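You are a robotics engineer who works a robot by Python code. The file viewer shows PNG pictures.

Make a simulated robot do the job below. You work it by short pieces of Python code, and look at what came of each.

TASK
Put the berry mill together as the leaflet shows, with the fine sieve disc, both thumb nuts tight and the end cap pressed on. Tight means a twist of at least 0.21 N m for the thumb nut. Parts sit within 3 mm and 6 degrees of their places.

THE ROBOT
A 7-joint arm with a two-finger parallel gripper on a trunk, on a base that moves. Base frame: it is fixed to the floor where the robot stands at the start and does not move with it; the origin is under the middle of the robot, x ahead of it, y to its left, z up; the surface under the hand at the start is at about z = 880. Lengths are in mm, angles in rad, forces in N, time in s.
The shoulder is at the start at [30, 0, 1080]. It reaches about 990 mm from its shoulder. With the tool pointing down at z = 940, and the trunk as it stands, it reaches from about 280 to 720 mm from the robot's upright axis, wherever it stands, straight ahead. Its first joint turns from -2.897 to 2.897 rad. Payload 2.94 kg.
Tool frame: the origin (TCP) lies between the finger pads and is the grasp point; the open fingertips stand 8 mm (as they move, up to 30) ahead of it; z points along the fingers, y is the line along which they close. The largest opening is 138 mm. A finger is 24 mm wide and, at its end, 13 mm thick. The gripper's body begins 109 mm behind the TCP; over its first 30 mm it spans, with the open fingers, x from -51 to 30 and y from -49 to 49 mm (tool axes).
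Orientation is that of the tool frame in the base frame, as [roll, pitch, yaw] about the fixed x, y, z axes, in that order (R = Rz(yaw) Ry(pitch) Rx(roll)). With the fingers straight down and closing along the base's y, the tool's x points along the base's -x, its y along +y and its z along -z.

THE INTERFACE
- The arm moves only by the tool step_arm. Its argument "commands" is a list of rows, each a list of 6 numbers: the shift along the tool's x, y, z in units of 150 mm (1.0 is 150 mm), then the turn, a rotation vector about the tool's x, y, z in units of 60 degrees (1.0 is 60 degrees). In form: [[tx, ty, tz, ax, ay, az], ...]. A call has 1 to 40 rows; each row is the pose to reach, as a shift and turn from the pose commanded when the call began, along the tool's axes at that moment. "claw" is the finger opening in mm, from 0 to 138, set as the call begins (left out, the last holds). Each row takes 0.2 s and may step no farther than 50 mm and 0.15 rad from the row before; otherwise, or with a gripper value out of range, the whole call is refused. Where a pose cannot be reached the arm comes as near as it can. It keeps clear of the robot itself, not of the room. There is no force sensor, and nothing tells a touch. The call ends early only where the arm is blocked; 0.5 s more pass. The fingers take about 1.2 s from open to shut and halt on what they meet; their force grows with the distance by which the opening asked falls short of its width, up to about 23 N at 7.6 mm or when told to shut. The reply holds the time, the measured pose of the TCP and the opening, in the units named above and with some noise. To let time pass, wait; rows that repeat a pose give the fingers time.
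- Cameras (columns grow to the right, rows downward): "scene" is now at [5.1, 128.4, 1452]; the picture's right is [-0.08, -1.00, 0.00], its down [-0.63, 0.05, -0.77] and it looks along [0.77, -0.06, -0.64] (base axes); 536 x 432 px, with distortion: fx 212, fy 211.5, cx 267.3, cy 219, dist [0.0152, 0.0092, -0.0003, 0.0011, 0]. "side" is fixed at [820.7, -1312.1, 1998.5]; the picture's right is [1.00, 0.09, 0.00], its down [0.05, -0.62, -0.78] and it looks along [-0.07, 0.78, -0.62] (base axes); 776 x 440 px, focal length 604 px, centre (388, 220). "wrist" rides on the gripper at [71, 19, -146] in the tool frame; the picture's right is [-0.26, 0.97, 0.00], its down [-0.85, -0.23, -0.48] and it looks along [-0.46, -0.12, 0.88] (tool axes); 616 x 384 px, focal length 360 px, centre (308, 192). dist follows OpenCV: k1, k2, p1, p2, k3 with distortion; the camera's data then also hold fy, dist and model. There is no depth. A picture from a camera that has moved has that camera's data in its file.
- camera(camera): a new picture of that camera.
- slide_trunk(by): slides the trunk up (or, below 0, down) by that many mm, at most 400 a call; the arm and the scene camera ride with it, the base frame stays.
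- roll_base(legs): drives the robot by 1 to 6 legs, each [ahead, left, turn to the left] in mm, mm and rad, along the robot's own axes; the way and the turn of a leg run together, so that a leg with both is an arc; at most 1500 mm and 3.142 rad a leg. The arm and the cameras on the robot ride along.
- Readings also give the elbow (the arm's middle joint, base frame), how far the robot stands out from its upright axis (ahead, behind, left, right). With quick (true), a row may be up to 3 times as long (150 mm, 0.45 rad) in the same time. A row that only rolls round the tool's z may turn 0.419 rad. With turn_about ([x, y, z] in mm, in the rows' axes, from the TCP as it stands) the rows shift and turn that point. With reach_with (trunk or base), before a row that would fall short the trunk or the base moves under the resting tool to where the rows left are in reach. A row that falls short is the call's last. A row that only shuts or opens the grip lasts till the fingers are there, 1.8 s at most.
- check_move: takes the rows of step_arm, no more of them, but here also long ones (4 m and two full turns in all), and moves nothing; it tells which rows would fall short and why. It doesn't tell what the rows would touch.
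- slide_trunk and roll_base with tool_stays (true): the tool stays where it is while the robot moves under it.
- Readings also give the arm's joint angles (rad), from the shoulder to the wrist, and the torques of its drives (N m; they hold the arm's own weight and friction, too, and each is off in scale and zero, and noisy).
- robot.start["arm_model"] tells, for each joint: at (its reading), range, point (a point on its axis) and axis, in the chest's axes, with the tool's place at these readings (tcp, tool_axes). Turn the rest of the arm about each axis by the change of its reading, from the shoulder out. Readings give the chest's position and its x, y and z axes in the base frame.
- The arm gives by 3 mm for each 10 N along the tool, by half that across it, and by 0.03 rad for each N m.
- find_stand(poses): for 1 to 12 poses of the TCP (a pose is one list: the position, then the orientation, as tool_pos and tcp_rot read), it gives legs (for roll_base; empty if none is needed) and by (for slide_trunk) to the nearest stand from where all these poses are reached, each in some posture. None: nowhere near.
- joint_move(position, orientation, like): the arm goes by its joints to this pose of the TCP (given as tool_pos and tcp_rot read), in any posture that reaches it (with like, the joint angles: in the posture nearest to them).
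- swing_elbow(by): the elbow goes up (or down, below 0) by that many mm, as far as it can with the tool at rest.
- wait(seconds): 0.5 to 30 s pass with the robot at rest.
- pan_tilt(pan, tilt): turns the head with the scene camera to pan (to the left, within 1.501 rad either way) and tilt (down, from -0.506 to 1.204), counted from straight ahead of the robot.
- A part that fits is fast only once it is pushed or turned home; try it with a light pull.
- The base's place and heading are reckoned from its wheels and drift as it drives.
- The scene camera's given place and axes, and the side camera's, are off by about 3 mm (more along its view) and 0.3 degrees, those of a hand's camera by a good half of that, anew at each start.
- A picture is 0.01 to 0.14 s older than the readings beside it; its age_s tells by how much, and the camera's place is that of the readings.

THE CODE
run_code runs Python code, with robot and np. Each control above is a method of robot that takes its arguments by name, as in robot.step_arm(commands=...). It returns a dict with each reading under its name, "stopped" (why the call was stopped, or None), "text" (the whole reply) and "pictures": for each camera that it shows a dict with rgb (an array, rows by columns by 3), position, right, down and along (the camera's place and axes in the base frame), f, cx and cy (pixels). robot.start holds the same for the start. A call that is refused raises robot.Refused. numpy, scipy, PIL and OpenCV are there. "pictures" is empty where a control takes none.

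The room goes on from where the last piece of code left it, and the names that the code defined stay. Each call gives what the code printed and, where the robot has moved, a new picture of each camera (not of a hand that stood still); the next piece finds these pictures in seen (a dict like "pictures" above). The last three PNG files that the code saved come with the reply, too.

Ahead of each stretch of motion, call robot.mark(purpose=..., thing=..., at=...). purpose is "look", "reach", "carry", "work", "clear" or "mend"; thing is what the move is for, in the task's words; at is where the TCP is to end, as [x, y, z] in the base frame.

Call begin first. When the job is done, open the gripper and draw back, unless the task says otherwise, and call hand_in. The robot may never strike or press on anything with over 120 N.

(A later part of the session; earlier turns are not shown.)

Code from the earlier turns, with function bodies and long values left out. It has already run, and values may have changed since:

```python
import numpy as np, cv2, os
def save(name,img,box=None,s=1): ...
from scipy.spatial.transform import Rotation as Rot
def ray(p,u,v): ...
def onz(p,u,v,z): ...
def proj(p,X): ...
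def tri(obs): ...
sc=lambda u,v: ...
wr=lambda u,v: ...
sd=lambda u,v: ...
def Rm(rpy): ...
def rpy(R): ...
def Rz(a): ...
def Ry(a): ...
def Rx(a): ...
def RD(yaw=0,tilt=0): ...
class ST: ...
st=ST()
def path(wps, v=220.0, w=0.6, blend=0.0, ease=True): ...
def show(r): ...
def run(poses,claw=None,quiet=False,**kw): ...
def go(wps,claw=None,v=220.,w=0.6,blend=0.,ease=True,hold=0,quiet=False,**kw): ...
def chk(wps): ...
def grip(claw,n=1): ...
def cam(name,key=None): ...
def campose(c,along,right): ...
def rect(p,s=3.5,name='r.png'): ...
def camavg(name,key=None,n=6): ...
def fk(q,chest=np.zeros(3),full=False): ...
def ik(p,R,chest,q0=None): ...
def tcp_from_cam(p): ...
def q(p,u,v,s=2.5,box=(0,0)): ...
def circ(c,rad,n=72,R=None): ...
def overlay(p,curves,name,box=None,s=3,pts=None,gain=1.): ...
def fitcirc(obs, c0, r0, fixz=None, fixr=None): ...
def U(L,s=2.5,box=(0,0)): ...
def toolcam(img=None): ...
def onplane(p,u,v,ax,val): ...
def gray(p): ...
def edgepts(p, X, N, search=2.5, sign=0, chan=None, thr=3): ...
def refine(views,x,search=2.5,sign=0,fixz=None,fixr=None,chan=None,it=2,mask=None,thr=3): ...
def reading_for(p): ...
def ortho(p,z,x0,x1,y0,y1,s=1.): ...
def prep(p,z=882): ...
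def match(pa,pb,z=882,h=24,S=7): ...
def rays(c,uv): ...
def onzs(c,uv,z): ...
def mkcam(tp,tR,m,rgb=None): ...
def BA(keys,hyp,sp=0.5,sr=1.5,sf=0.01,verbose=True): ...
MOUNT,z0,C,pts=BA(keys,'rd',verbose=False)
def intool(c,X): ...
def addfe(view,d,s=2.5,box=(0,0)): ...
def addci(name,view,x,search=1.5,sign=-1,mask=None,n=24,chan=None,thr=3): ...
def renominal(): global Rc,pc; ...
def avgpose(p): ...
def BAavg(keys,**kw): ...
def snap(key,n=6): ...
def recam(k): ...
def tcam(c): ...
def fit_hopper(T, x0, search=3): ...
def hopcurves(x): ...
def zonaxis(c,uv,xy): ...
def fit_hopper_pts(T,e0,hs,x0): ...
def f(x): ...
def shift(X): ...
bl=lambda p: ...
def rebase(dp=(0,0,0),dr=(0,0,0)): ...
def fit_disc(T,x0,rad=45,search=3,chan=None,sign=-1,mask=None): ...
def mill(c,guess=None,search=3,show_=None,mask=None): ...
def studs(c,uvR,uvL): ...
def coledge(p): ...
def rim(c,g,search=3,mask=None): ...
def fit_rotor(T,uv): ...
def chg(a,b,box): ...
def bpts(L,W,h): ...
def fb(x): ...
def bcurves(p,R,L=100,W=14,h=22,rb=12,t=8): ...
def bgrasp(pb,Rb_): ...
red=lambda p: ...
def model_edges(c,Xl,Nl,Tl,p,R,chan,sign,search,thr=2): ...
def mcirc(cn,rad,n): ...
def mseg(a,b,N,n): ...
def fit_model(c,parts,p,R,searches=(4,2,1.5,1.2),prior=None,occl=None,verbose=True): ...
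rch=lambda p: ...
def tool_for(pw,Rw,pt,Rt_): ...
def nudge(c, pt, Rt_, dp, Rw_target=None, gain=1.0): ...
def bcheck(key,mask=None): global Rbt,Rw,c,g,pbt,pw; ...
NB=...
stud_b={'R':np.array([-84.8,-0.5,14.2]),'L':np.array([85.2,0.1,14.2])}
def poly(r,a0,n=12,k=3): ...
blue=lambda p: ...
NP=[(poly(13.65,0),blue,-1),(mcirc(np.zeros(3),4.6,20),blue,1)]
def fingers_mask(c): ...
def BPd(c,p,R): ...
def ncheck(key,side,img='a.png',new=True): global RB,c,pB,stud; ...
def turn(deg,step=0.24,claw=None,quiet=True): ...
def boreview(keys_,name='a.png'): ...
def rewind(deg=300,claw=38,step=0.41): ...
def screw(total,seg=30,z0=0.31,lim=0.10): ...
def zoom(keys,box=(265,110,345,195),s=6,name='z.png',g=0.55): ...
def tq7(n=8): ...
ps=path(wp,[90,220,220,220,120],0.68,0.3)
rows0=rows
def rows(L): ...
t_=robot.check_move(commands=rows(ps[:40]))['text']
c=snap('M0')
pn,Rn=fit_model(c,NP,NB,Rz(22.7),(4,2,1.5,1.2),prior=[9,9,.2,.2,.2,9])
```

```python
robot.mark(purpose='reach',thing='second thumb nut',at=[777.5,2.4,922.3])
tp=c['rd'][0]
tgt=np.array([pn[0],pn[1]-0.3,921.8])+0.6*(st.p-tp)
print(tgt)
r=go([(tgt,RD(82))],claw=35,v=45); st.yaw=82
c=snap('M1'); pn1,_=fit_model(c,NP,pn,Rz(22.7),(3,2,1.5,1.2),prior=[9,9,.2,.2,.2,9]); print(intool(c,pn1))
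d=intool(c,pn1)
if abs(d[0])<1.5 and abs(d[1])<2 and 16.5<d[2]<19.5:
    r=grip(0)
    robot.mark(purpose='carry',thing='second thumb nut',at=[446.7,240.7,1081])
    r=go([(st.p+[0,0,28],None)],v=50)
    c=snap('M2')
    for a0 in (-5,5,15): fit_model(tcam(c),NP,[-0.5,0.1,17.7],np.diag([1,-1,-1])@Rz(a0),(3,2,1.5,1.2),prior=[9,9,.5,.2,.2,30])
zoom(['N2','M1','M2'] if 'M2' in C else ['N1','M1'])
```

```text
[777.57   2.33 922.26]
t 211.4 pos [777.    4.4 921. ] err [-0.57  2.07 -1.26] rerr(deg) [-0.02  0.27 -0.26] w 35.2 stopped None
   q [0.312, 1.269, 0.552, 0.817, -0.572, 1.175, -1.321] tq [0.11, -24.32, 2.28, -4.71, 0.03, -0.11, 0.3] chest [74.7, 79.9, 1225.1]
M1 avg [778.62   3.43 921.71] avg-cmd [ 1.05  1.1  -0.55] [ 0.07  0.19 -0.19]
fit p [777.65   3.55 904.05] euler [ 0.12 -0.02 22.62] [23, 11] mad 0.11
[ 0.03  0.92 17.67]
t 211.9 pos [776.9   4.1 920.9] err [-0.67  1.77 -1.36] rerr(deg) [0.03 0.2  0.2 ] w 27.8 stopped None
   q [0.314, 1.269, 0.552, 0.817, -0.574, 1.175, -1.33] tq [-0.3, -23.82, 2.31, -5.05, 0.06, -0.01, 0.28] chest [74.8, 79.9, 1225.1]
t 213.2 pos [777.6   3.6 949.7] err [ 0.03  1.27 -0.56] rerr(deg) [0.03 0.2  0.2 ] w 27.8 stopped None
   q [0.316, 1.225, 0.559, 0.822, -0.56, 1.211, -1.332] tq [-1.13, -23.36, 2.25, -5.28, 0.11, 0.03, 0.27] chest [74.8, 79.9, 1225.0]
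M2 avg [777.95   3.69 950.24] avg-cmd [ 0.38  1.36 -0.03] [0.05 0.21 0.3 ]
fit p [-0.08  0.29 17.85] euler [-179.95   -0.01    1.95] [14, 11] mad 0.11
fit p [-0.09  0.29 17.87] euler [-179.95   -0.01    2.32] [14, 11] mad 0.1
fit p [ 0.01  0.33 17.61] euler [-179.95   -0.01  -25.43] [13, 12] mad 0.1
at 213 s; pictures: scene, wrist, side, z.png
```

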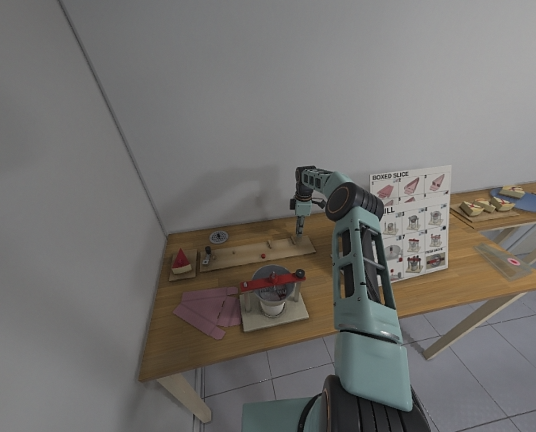

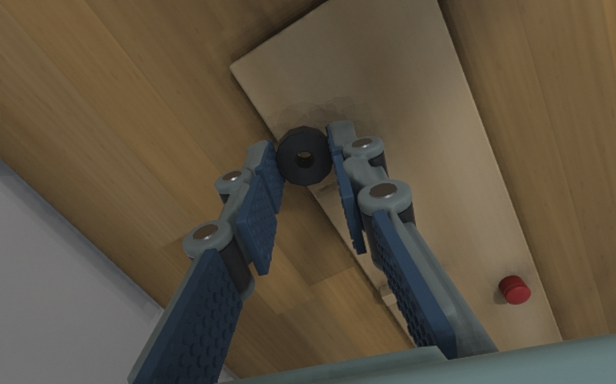

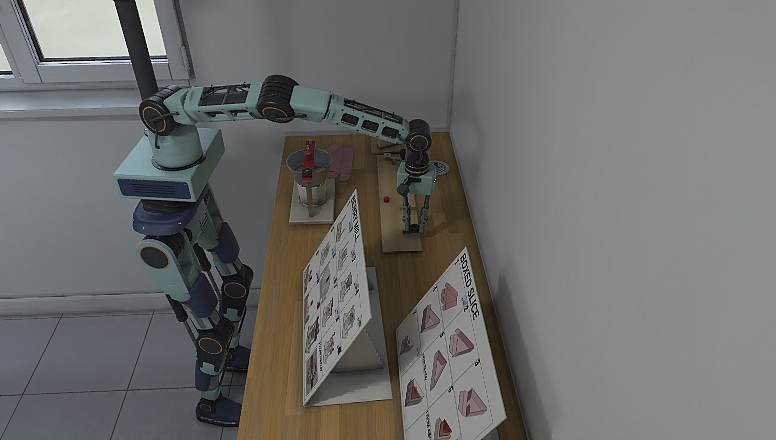

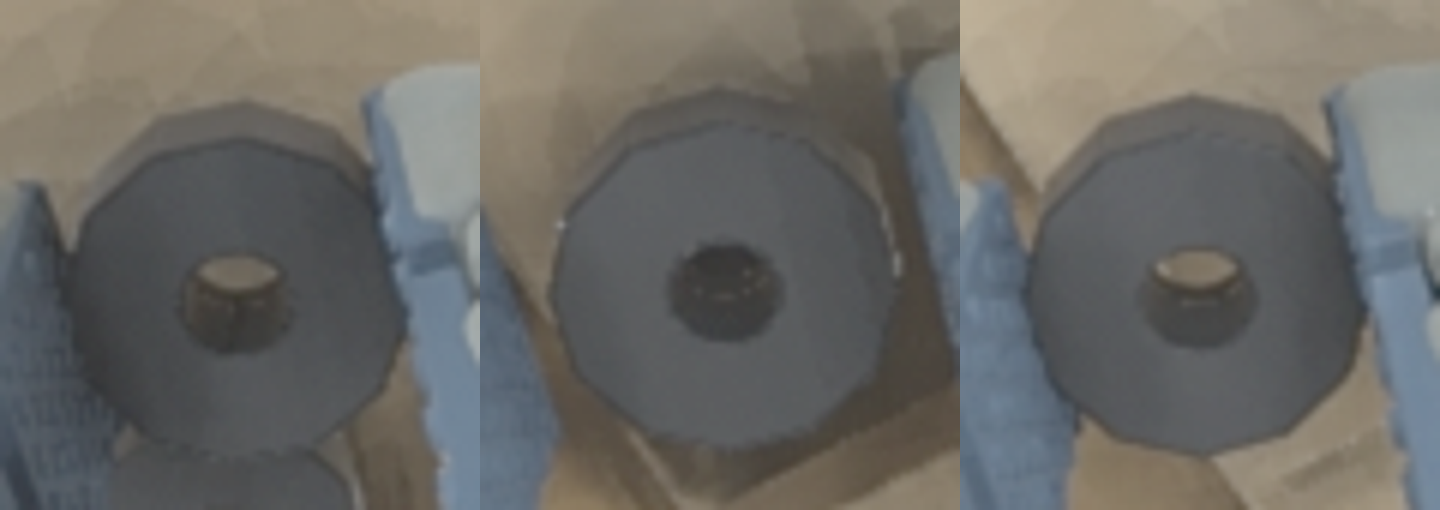

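```python
nb=np.array([-0.05,0.25,31.7])
robot.mark(purpose='carry',thing='second thumb nut',at=[446.7,240.7,1081])
wp=[([755,25,1020],RD(97)),([600,185,1118],RD(143)),([470,238,1118],RD(173)),([446.7,240.7,1097],RD(177))]
ps=path(wp,[200,230,200,70],0.65,0.3)
t_=robot.check_move(commands=rows(ps))['text']; print(len(ps),t_)
if 'short' not in t_:
    r=run(ps); st.yaw=177
    c=snap('M3')
    ro=rim(c,[458,156.8,1037.8],5)
    sL=ro+[-0.37,-0.67,7.8]+Rz(97.5)@stud_b['L']; tp,tR=c['rd']
    print('stud',sL,'nut bottom rel',tp+tR@nb-sL)
    pB=np.array([458,156.5,1045.3]); RB=Rz(97.55)
    d=ncheck('M3','L',new=False)
    overlay(c,[circ(ro,67.02,90),circ(sL,3,12)]+bcurves(pB,RB,100,14,20)[:1],'b.png',None,2)
```

```text
16 every row is in reach
t 216.9 pos [ 445.8  241.1 1097. ] err [-0.9  0.4  0. ] rerr(deg) [-0.32  0.07 -0.09] w 27.8 stopped None
   q [0.649, 0.447, 1.302, 2.128, -0.536, 0.962, -2.138] tq [-1.19, -7.83, 2.44, -4.79, -0.06, 0.02, 0.3] chest [74.4, 81.1, 1225.0]
M3 avg [ 446.59  241.93 1097.13] avg-cmd [-0.11  1.23  0.13] [-0.27  0.06 -0.13]
rim [ 458.23  157.43 1038.38] 0.12 [15]
stud [ 446.64  241.22 1060.38] nut bottom rel [-0.15  0.32  5.04]
fit p [ 452.36  159.08 1032.13] euler [-0.    0.04 97.45] [36, 27, 2, 0] mad 0.12
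nut bottom rel stud tip [ 5.27 -2.02 19.16]
at 217 s; pictures: scene, wrist, side, a.png, b.png
```

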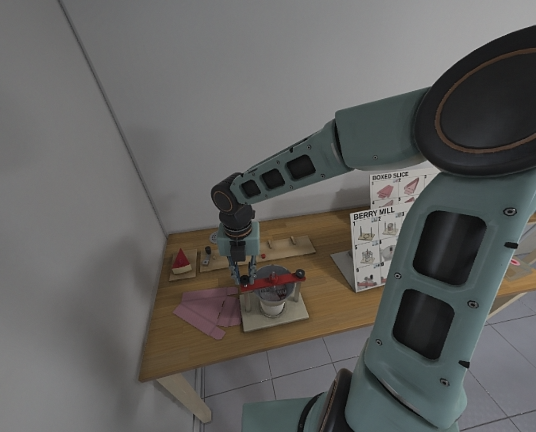

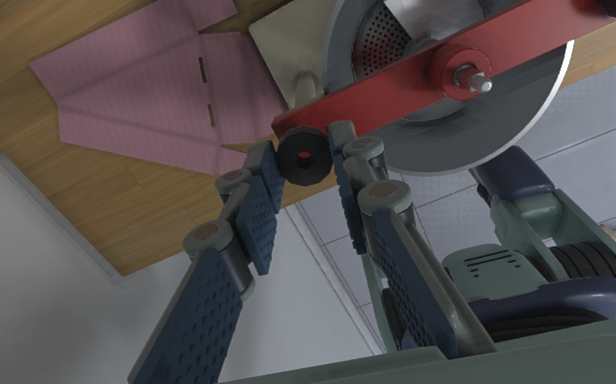

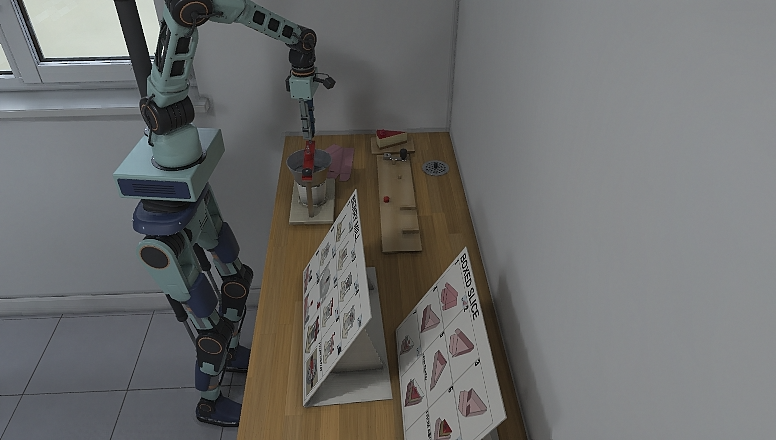

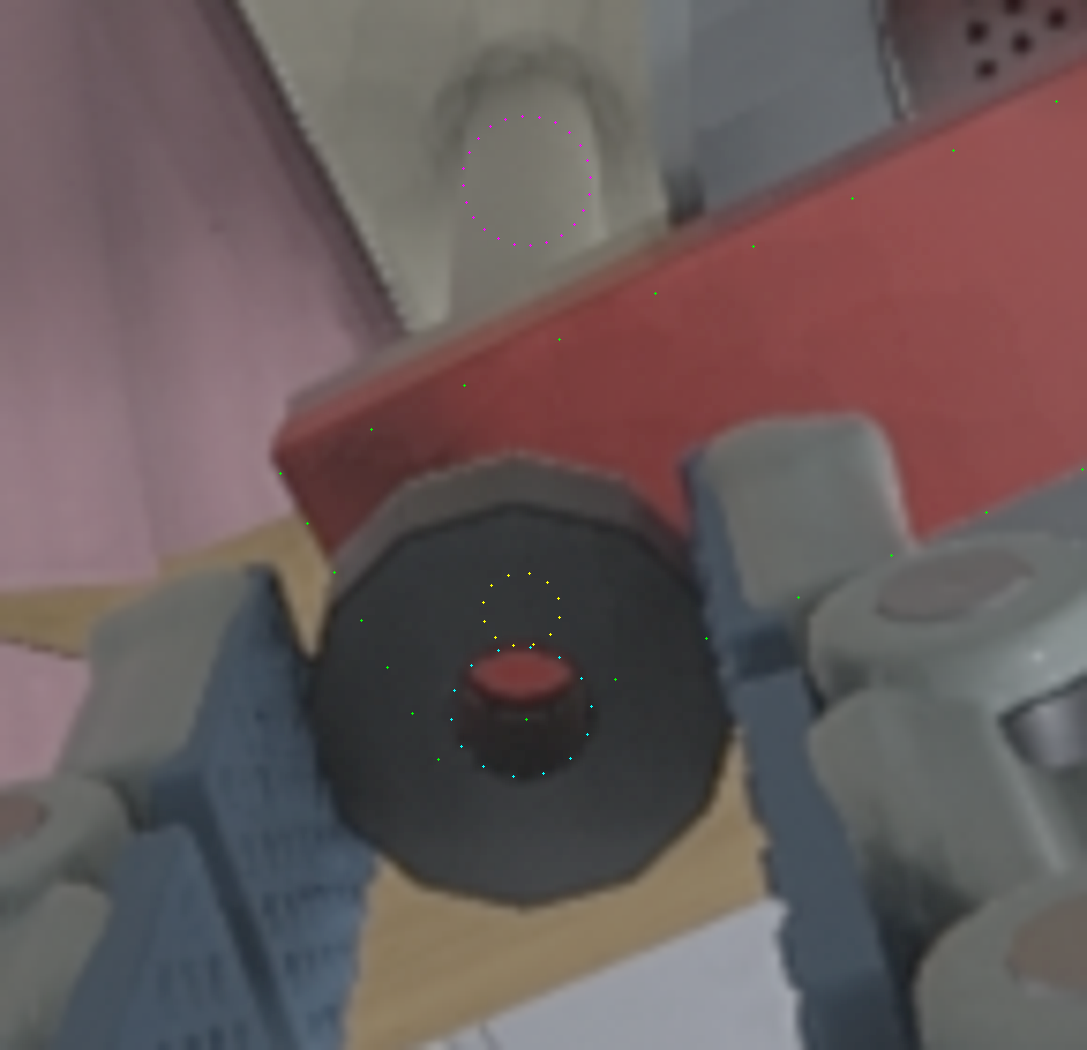

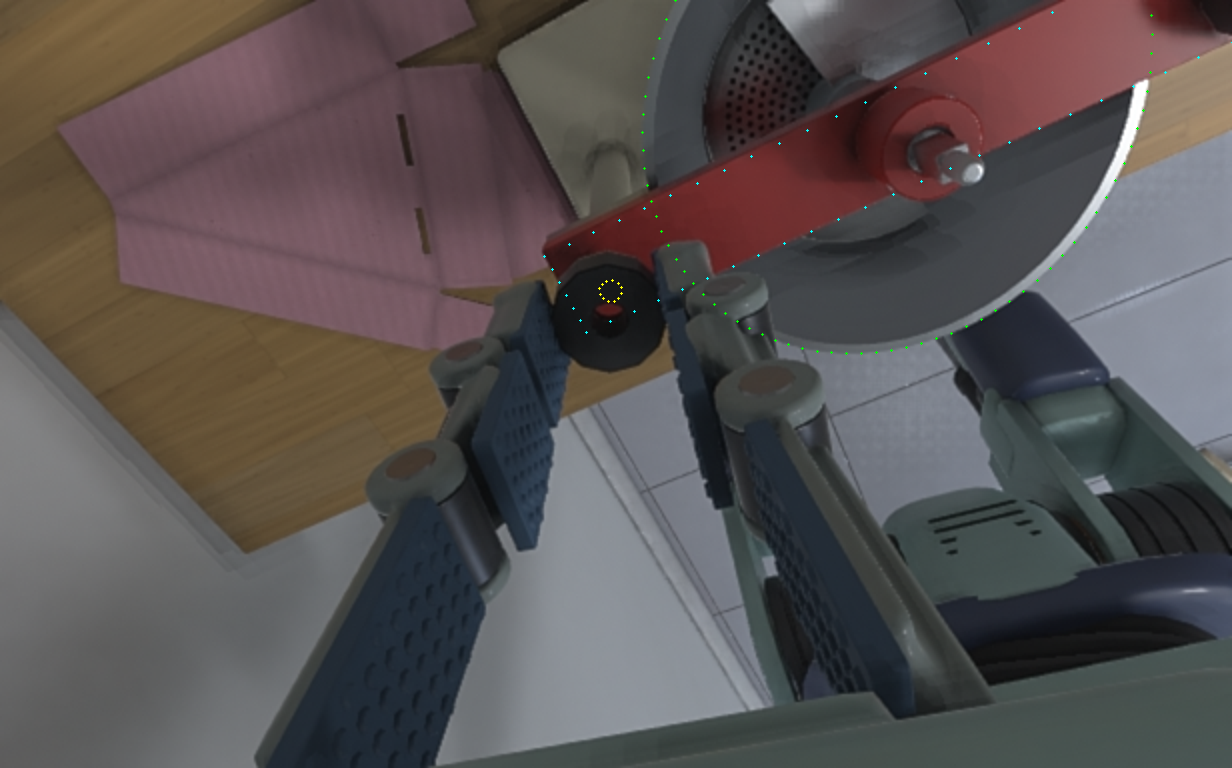

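```python
pB=ro+[-0.37,-0.67,7.8]; RB=Rz(97.5); print(stud_b,pB)
overlay(c,bcurves(pB,RB,100,14,20)+[circ(sL,3,12),circ(np.r_[sL[:2],898],8,24)],'a.png',(255,20,520,200),5,gain=1.5)
```

```text
{'R': array([-84.8,  -0.5,  14.2]), 'L': array([85.2,  0.1, 14.2])} [ 457.86  156.76 1046.18]
at 217 s; pictures: a.png
```

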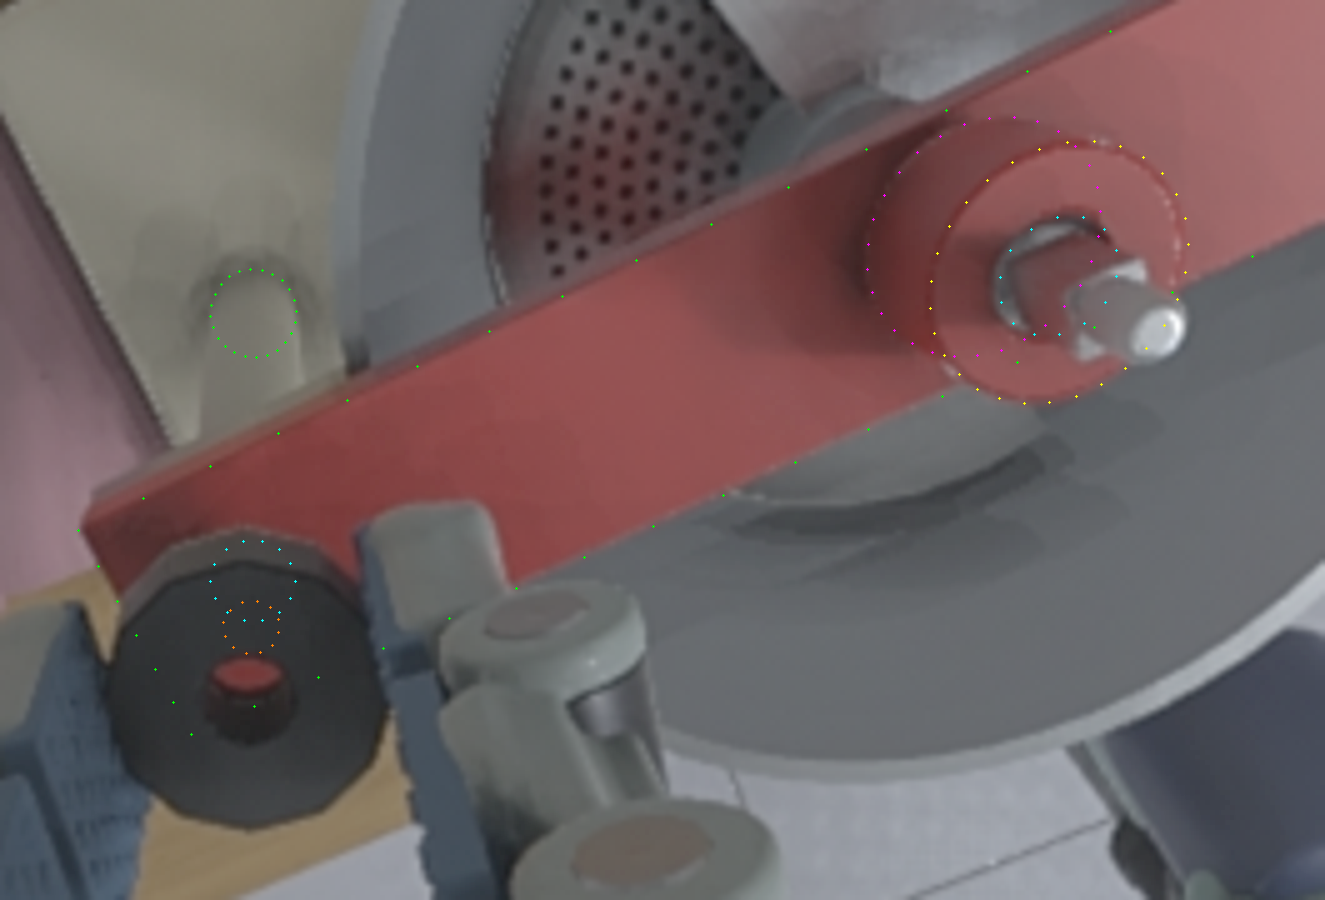

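```python
robot.mark(purpose='carry',thing='second thumb nut',at=[446.8,240.5,1079])
r=go([([446.8,240.4,1087.0],None)],v=14)
c=snap('M4'); ro=rim(c,[458,156.8,1037.8],4); sL=ro+[-0.37,-0.67,7.8]+Rz(97.5)@stud_b['L']; tp,tR=c['rd']; print('nut bottom rel',tp+tR@nb-sL)
fit_model(tcam(c),NP,[-0.1,0.2,17.7],np.diag([1,-1,-1])@Rz(-3),(3,2,1.5,1.2),prior=[9,9,.5,.2,.2,30])
zoom(['M3','M4','N5'])
```

```text
t 218.3 pos [ 445.4  240.  1086.8] err [-1.4 -0.4 -0.2] rerr(deg) [-0.2   0.07 -0.15] w 27.8 stopped None
   q [0.621, 0.463, 1.272, 2.14, -0.56, 0.941, -2.121] tq [-1.31, -8.12, 2.66, -4.81, 0.01, -0.03, 0.3] chest [74.3, 81.0, 1225.0]
M4 avg [ 446.95  240.88 1087.4 ] avg-cmd [0.15 0.48 0.4 ] [-0.24  0.08 -0.14]
rim [ 458.27  156.51 1038.6 ] 0.1 [15]
nut bottom rel [ 0.16  0.19 -4.9 ]
fit p [-0.15  0.16 17.96] euler [-180.     -0.     -0.54] [13, 0] mad 0.06
at 219 s; pictures: scene, wrist, side, z.png
```

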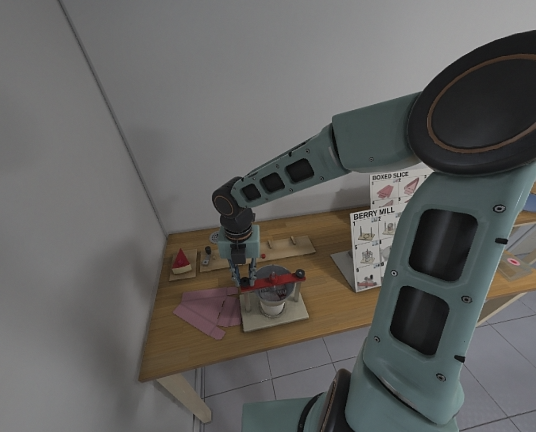

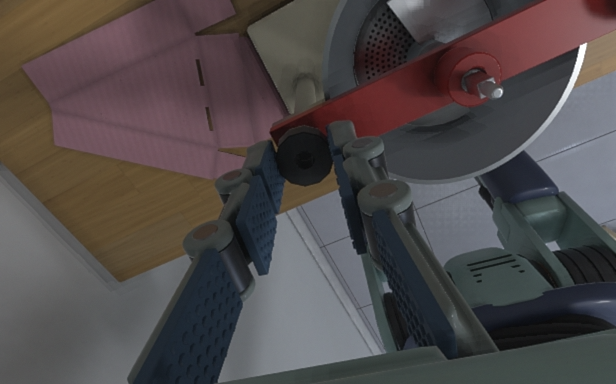

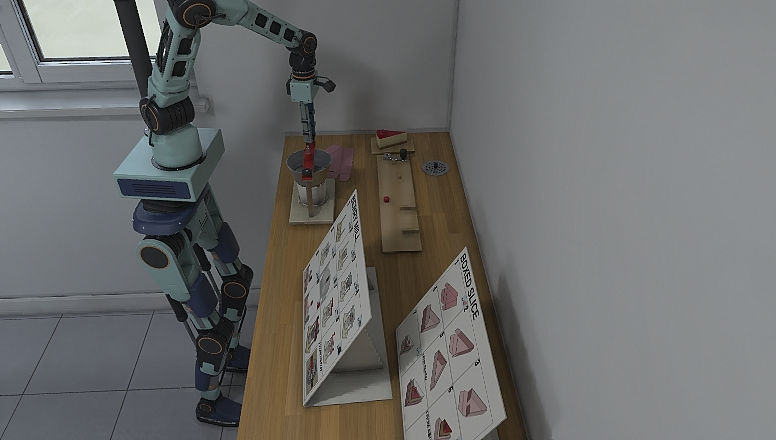

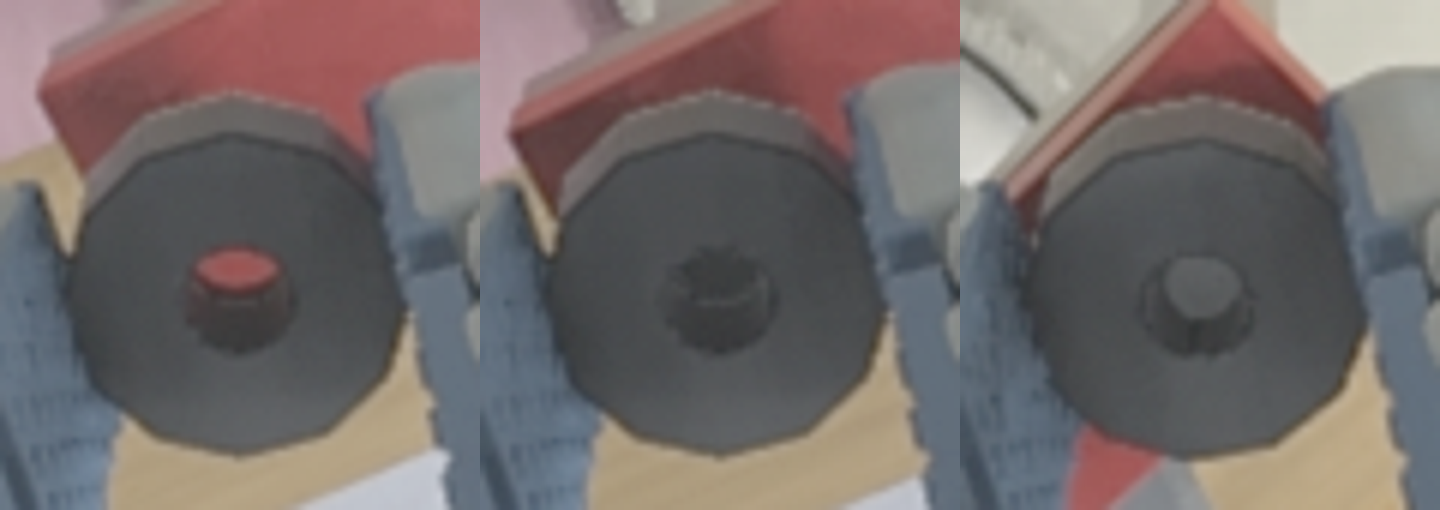

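```python
r=go([([446.8,240.4,1079.0],None)],v=12)
c=snap('M5'); ro=rim(c,[458,156.8,1037.8],4); sL=ro+[-0.37,-0.67,7.8]+Rz(97.5)@stud_b['L']; tp,tR=c['rd']; print('nut bottom rel',tp+tR@nb-sL)
fit_model(tcam(c),NP,[-0.1,0.2,17.7],np.diag([1,-1,-1])@Rz(-3),(3,2,1.5,1.2),prior=[9,9,.5,.2,.2,30])
zoom(['M4','M5','N6'])
print(r['text'])
```

```text
t 219.6 pos [ 445.7  240.9 1081.5] err [-1.1  0.5  2.5] rerr(deg) [-0.32  0.07 -0.15] w 27.7 stopped None
   q [0.604, 0.471, 1.253, 2.147, -0.576, 0.927, -2.107] tq [-0.59, -7.98, 2.45, -3.63, 0.08, -0.21, 0.28] chest [74.1, 80.9, 1225.1]
M5 avg [ 447.09  241.59 1080.91] avg-cmd [0.29 1.19 1.91] [-0.29  0.1  -0.18]
rim [ 458.57  157.49 1038.59] 0.06 [14]
nut bottom rel [ -0.    -0.09 -11.38]
fit p [-0.25  0.01 17.82] euler [179.98  -0.01  -3.89] [12, 0] mad 0.08
t: 219.6
tool_pos: [445.7, 240.9, 1081.5]
tcp_rot: [3.136, 0.001, -0.055]
width: 27.7
joint angles: [0.604, 0.471, 1.253, 2.147, -0.576, 0.927, -2.107]
joint torques: [-0.59, -7.98, 2.45, -3.63, 0.08, -0.21, 0.28]
elbow: [264.6, 6.7, 1540.1]
joints allow a turn about the tool's z of: [5.585, -1.396]
trunk travel left (down, up): [-445.0, 8.0]
robot x, y, heading: [73.7, 80.4, -0.006]
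stands out: [466.0, 283.0, 283.0, 283.0]
chest position: [74.1, 80.9, 1225.1]
chest axes: [[1.0, -0.0069, 0.0002], [0.0069, 1.0, 0.0001], [-0.0002, -0.0001, 1.0]]
head pan, tilt: [-0.077, 0.688]
at 220 s; pictures: scene, wrist, side, z.png
```

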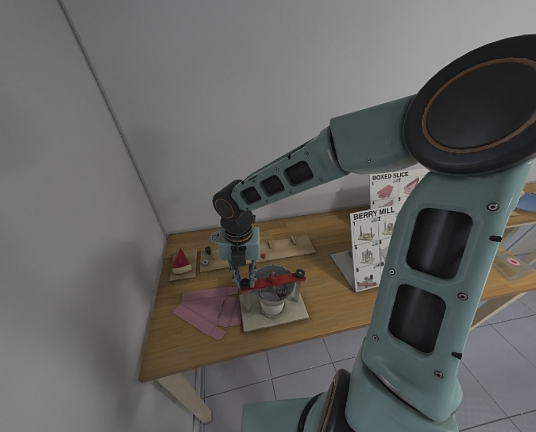

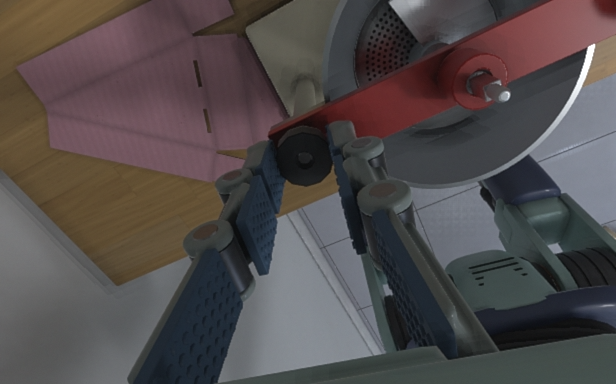

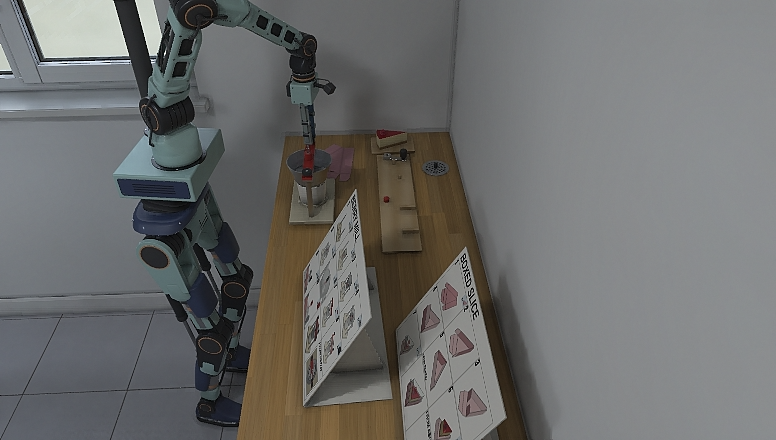

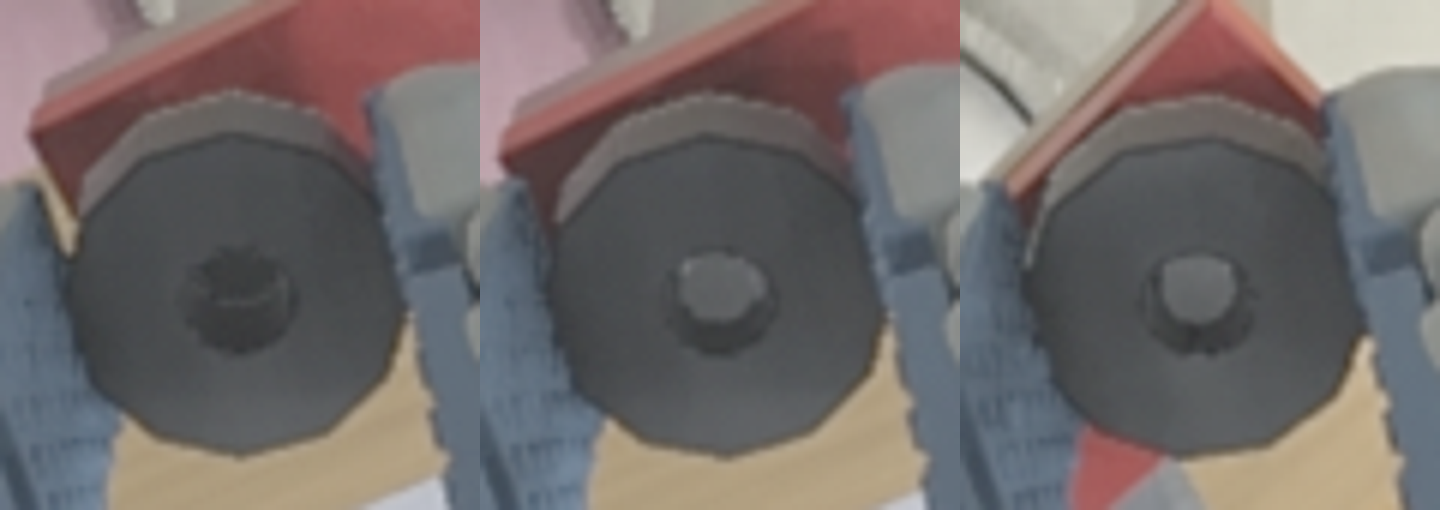

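```python
robot.mark(purpose='work',thing='second thumb nut (left stud): screw tight',at=[446.8,240.5,1077])
r=turn(312,step=0.26)
c=snap('M6'); print(r['text'])
zoom(['M5','M6','N9'])
```

```text
yaw -135 t 224.2 err [-1.4 -1.2 -0.5] rerr [-0.06 -0.06 -0.14] w 26.9 tq [-1.57, -10.19, -0.33, -4.55, 0.46, -0.18, 0.34] q1,3,7 [-0.251, 0.216, 2.857]
M6 avg [ 446.51  240.61 1079.2 ] avg-cmd [-0.29  0.21  0.2 ] [-0.12 -0.03 -0.08]
t: 224.2
tool_pos: [445.4, 239.2, 1078.5]
tcp_rot: [3.14, 0.0, 0.783]
width: 26.9
joint angles: [-0.251, 0.201, 0.216, 2.15, -0.063, 0.798, 2.857]
joint torques: [-1.57, -10.19, -0.33, -4.55, 0.46, -0.18, 0.34]
elbow: [204.9, 110.3, 1570.4]
joints allow a turn about the tool's z of: [0.175, -6.283]
trunk travel left (down, up): [-445.0, 8.0]
robot x, y, heading: [73.7, 80.3, -0.006]
stands out: [458.0, 283.0, 283.0, 283.0]
chest position: [74.2, 80.8, 1225.4]
chest axes: [[1.0, -0.0069, 0.0001], [0.0069, 1.0, 0.0003], [-0.0001, -0.0003, 1.0]]
head pan, tilt: [-0.077, 0.688]
at 224 s; pictures: scene, wrist, side, z.png
```

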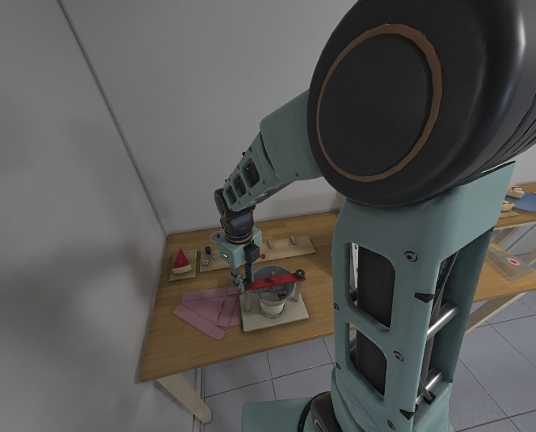

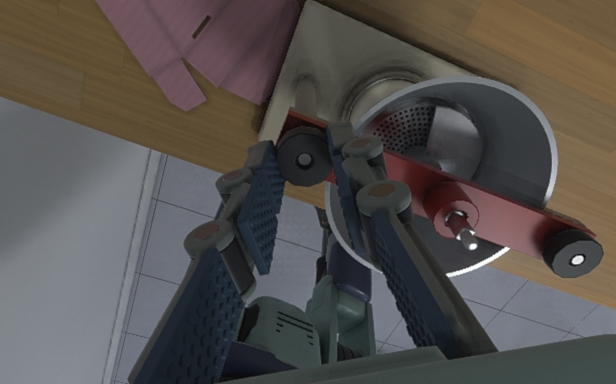

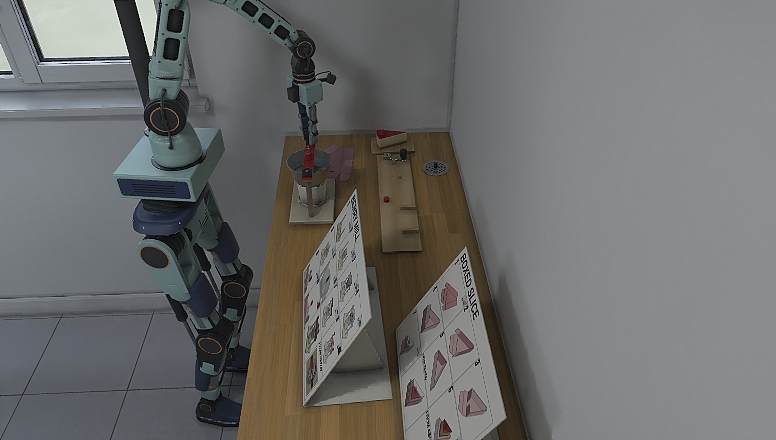

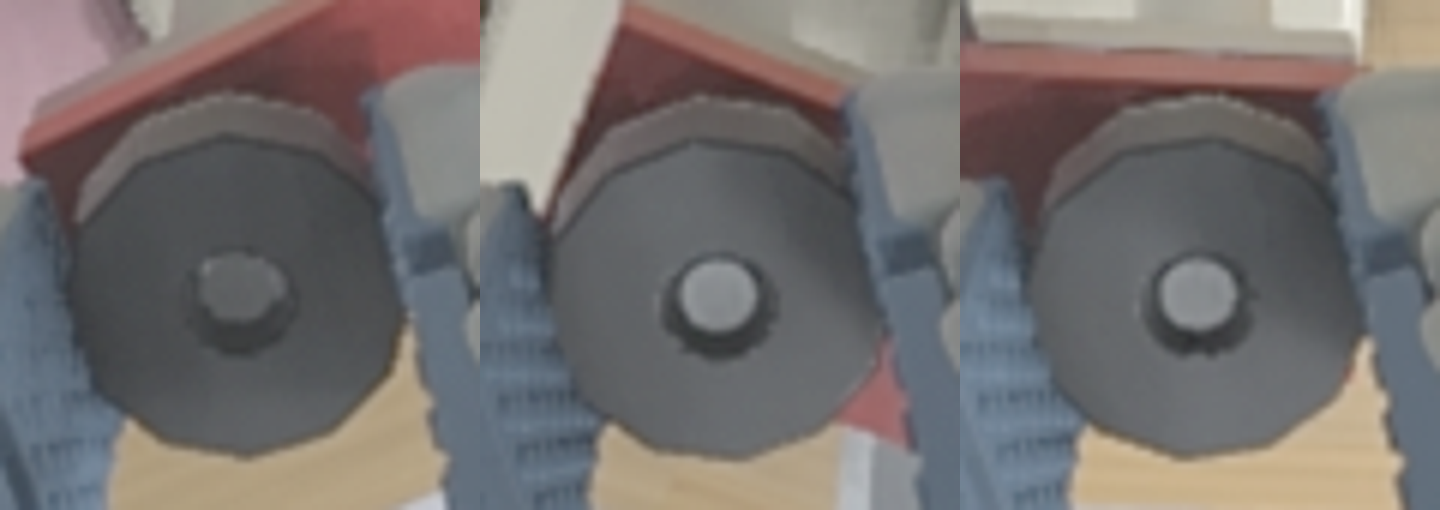

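```python
def rewind2(deg,dz=0.,claw=38,step=0.41):
    p1=st.p+[0,0,dz]; a1=8.
    n=int(np.ceil(np.radians(deg-a1)/step))
    ps=[(st.p.copy(),st.R.copy()),(p1,st.R@Rz(-a1))]+[(p1,st.R@Rz(-a1-(deg-a1)*(i+1)/n)) for i in range(n)]
    r=run(ps,claw,quiet=True); st.yaw+=deg
    print('rewound yaw',st.yaw,'err',np.array(r['tool_pos'])-st.p,'w',r['width'],'tq',r['joint torques'],'q7',r['joint angles'][6])
def stroke(deg,step=0.3):
    n=int(np.ceil(np.radians(deg)/step))
    ps=[(st.p.copy(),st.R.copy())]+[(st.p.copy(),st.R@Rz(deg*(i+1)/n)) for i in range(n)]
    r=run(ps,0,quiet=True); st.yaw-=deg
    e=np.degrees(Rot.from_matrix(Rm(r['tcp_rot'])@st.R.T).as_rotvec())
    print('stroke yaw',st.yaw,'t',r['t'],'err',np.array(r['tool_pos'])-st.p,'rerr',e,'w',r['width'],'tq',r['joint torques'],'q7',r['joint angles'][6])
    return r
robot.mark(purpose='work',thing='second thumb nut (left stud): screw tight',at=[446.8,240.4,1076.8])
rewind2(315,-1.5)
r=stroke(315)
c=snap('M7')
if abs(r['joint torques'][6]-0.31)<0.09:
    rewind2(315,-0.7)
    r=stroke(200)
    if abs(r['joint torques'][6]-0.31)<0.09: r=turn(115,step=0.3)
    c=snap('M8')
zoom([k for k in ['M6','M7','M8'] if k in C])
```

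```text
rewound yaw 180 err [-0.6  0.1  0.3] w 37.8 tq [-1.07, -9.24, 2.56, -4.19, 0.14, -0.1, 0.32] q7 -2.147
stroke yaw -135 t 233.0 err [ 0.7  0.1 -1.4] rerr [-0.02 -0.11  0.15] w 26.7 tq [0.18, -11.59, -1.14, -4.47, 0.1, -0.07, 0.26] q7 2.854
M7 avg [ 448.18  240.98 1076.59] avg-cmd [ 1.38  0.58 -0.91] [-0.05 -0.08  0.16]
rewound yaw 180 err [ 0.3  0.5 -0.9] w 37.9 tq [-1.11, -9.22, 2.51, -4.39, 0.13, -0.12, 0.32] q7 -2.143
stroke yaw -20 t 240.2 err [-0.9  0.4 -1.7] rerr [0.1  0.21 0.03] w 26.7 tq [-1.22, -10.24, -0.36, -4.88, -0.03, 0.06, 0.33] q7 0.92
yaw -135 t 242.0 err [-0.8  0.5 -2.1] rerr [ 0.11 -0.14  0.26] w 26.7 tq [-0.83, -11.67, -1.11, -4.77, 0.23, -0.16, 0.33] q1,3,7 [-0.262, 0.201, 2.847]
M8 avg [ 446.58  241.6  1075.05] avg-cmd [-0.22  1.2  -1.75] [ 0.08 -0.1   0.21]
at 242 s; pictures: scene, wrist, side, z.png
```

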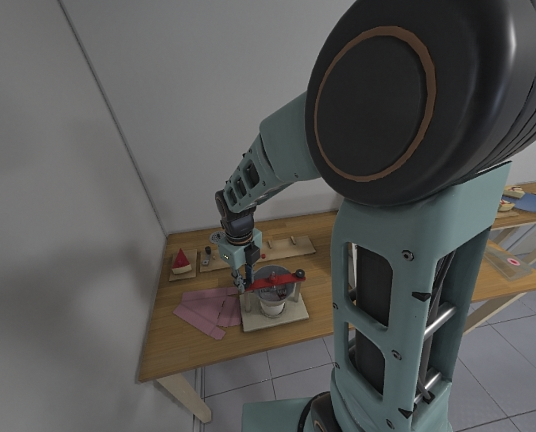

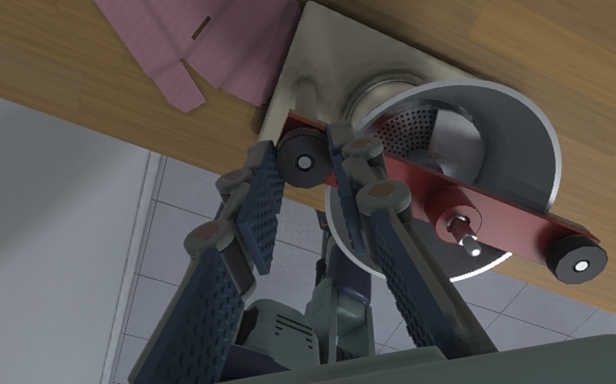

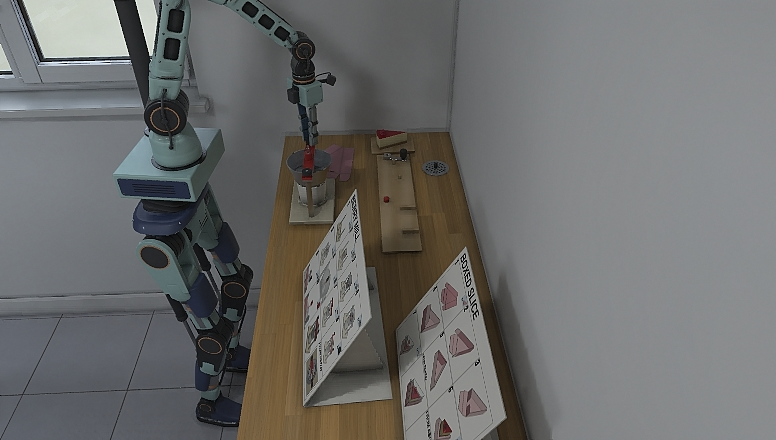

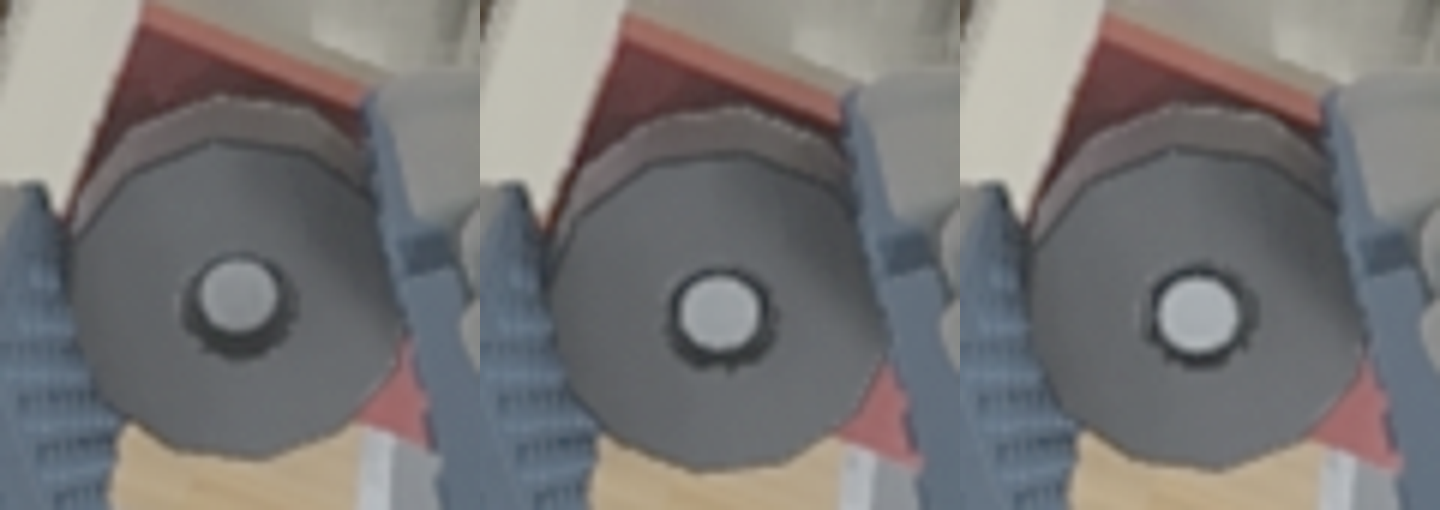

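```python
robot.mark(purpose='work',thing='second thumb nut (left stud): screw tight',at=[446.8,240.4,1077.3])
rewind2(315,0.5)
r=stroke(90); w0=r['width']; done=90
while done<315:
    tq=r['joint torques'][6]-0.31
    if tq>0.32 or r['width']>w0+0.6: break
    d=min(315-done,40 if tq<0.12 else 25 if tq<0.2 else 15)
    r=turn(d,step=0.27); done+=d
print(done)
c=snap('M9'); rim(c,[458,156.8,1037.8],4)
for k in ['M8','M9']:
    for a0 in (-5,5,15): fit_model(tcam(C[k]),NP,[-0.5,0.1,17.5],np.diag([1,-1,-1])@Rz(a0),(3,2,1.5,1.2),prior=[9,9,.5,.2,.2,30])
zoom(['M8','M9','N15'])
```

```text
rewound yaw 180 err [-1.9  0.7 -0.8] w 38.2 tq [-0.86, -9.05, 2.53, -4.24, 0.13, -0.11, 0.33] q7 -2.168
stroke yaw 90 t 248.2 err [-1.7 -1.1 -1. ] rerr [-0.17  0.26 -0.07] w 26.9 tq [-1.14, -10.0, 0.79, -4.7, 0.16, -0.07, 0.33] q7 -0.853
yaw 50 t 249.1 err [-2.1 -1.  -1.1] rerr [-0.03  0.14  0.28] w 26.9 tq [-2.12, -10.41, 1.0, -6.08, 0.53, -0.31, 0.39] q1,3,7 [0.182, 0.696, -0.225]
yaw 10 t 250.0 err [-2.2 -0.7 -1.2] rerr [0.11 0.25 0.63] w 26.9 tq [-0.78, -11.24, -0.52, -5.71, 0.03, -0.66, 0.44] q1,3,7 [0.063, 0.562, 0.414]
yaw -15 t 251.0 err [-2.7  0.1 -1.2] rerr [0.13 0.14 0.36] w 26.9 tq [-0.51, -10.77, -1.33, -5.61, -0.18, -0.05, 0.47] q1,3,7 [0.033, 0.529, 0.845]
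yaw -40 t 251.7 err [-2.6  0.3 -1.2] rerr [0.25 0.24 0.6 ] w 26.9 tq [0.21, -11.53, -1.33, -5.53, 0.11, -0.45, 0.54] q1,3,7 [-0.035, 0.452, 1.248]
yaw -55 t 252.2 err [-2.5  0.3 -1.3] rerr [0.26 0.23 0.76] w 26.9 tq [-0.68, -10.88, -0.76, -5.12, 0.46, -0.07, 0.56] q1,3,7 [-0.075, 0.407, 1.492]
yaw -70 t 252.8 err [-2.4  0.5 -1.3] rerr [-0.16  0.1   0.75] w 26.9 tq [-0.04, -11.11, -1.11, -4.84, 0.5, -0.12, 0.59] q1,3,7 [-0.119, 0.361, 1.754]
yaw -85 t 253.3 err [-2.3  0.5 -1.3] rerr [-0.14  0.31  0.8 ] w 26.9 tq [-0.53, -11.6, -1.23, -4.62, 0.23, -0.15, 0.59] q1,3,7 [-0.157, 0.319, 1.997]
yaw -100 t 254.4 err [-0.2  0.6 -2.6] rerr [-0.02  0.21  0.62] w 27.2 tq [-0.42, -13.84, -0.68, -5.98, 0.38, -0.02, 0.48] q1,3,7 [-0.194, 0.278, 2.248]
yaw -125 t 255.2 err [ 0.9 -0.1 -0.3] rerr [ 0.03 -0.06  0.41] w 28.7 tq [-1.12, -12.22, -1.14, -5.88, 0.4, -0.07, 0.45] q1,3,7 [-0.257, 0.209, 2.672]
305
M9 avg [ 447.4   241.16 1076.7 ] avg-cmd [ 0.6   0.76 -0.6 ] [-0.   -0.09  0.39]
rim [ 458.51  156.9  1037.47] 0.17 [48]
fit p [-1.29  0.15 17.07] euler [179.96  -0.05  -5.29] [19, 8] mad 0.18
fit p [-1.31  0.18 17.11] euler [179.98  -0.05  -6.93] [19, 10] mad 0.19
fit p [-1.25  0.21 16.93] euler [179.97  -0.05  -7.52] [19, 10] mad 0.12
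fit p [-1.14  0.11 18.39] euler [179.99   0.02  15.52] [25, 14] mad 0.16
fit p [-1.23  0.11 18.6 ] euler [179.99   0.01 -14.57] [25, 13] mad 0.1
fit p [-1.23  0.11 18.62] euler [179.99   0.01 -14.6 ] [25, 13] mad 0.1
at 255 s; pictures: scene, wrist, side, z.png
```

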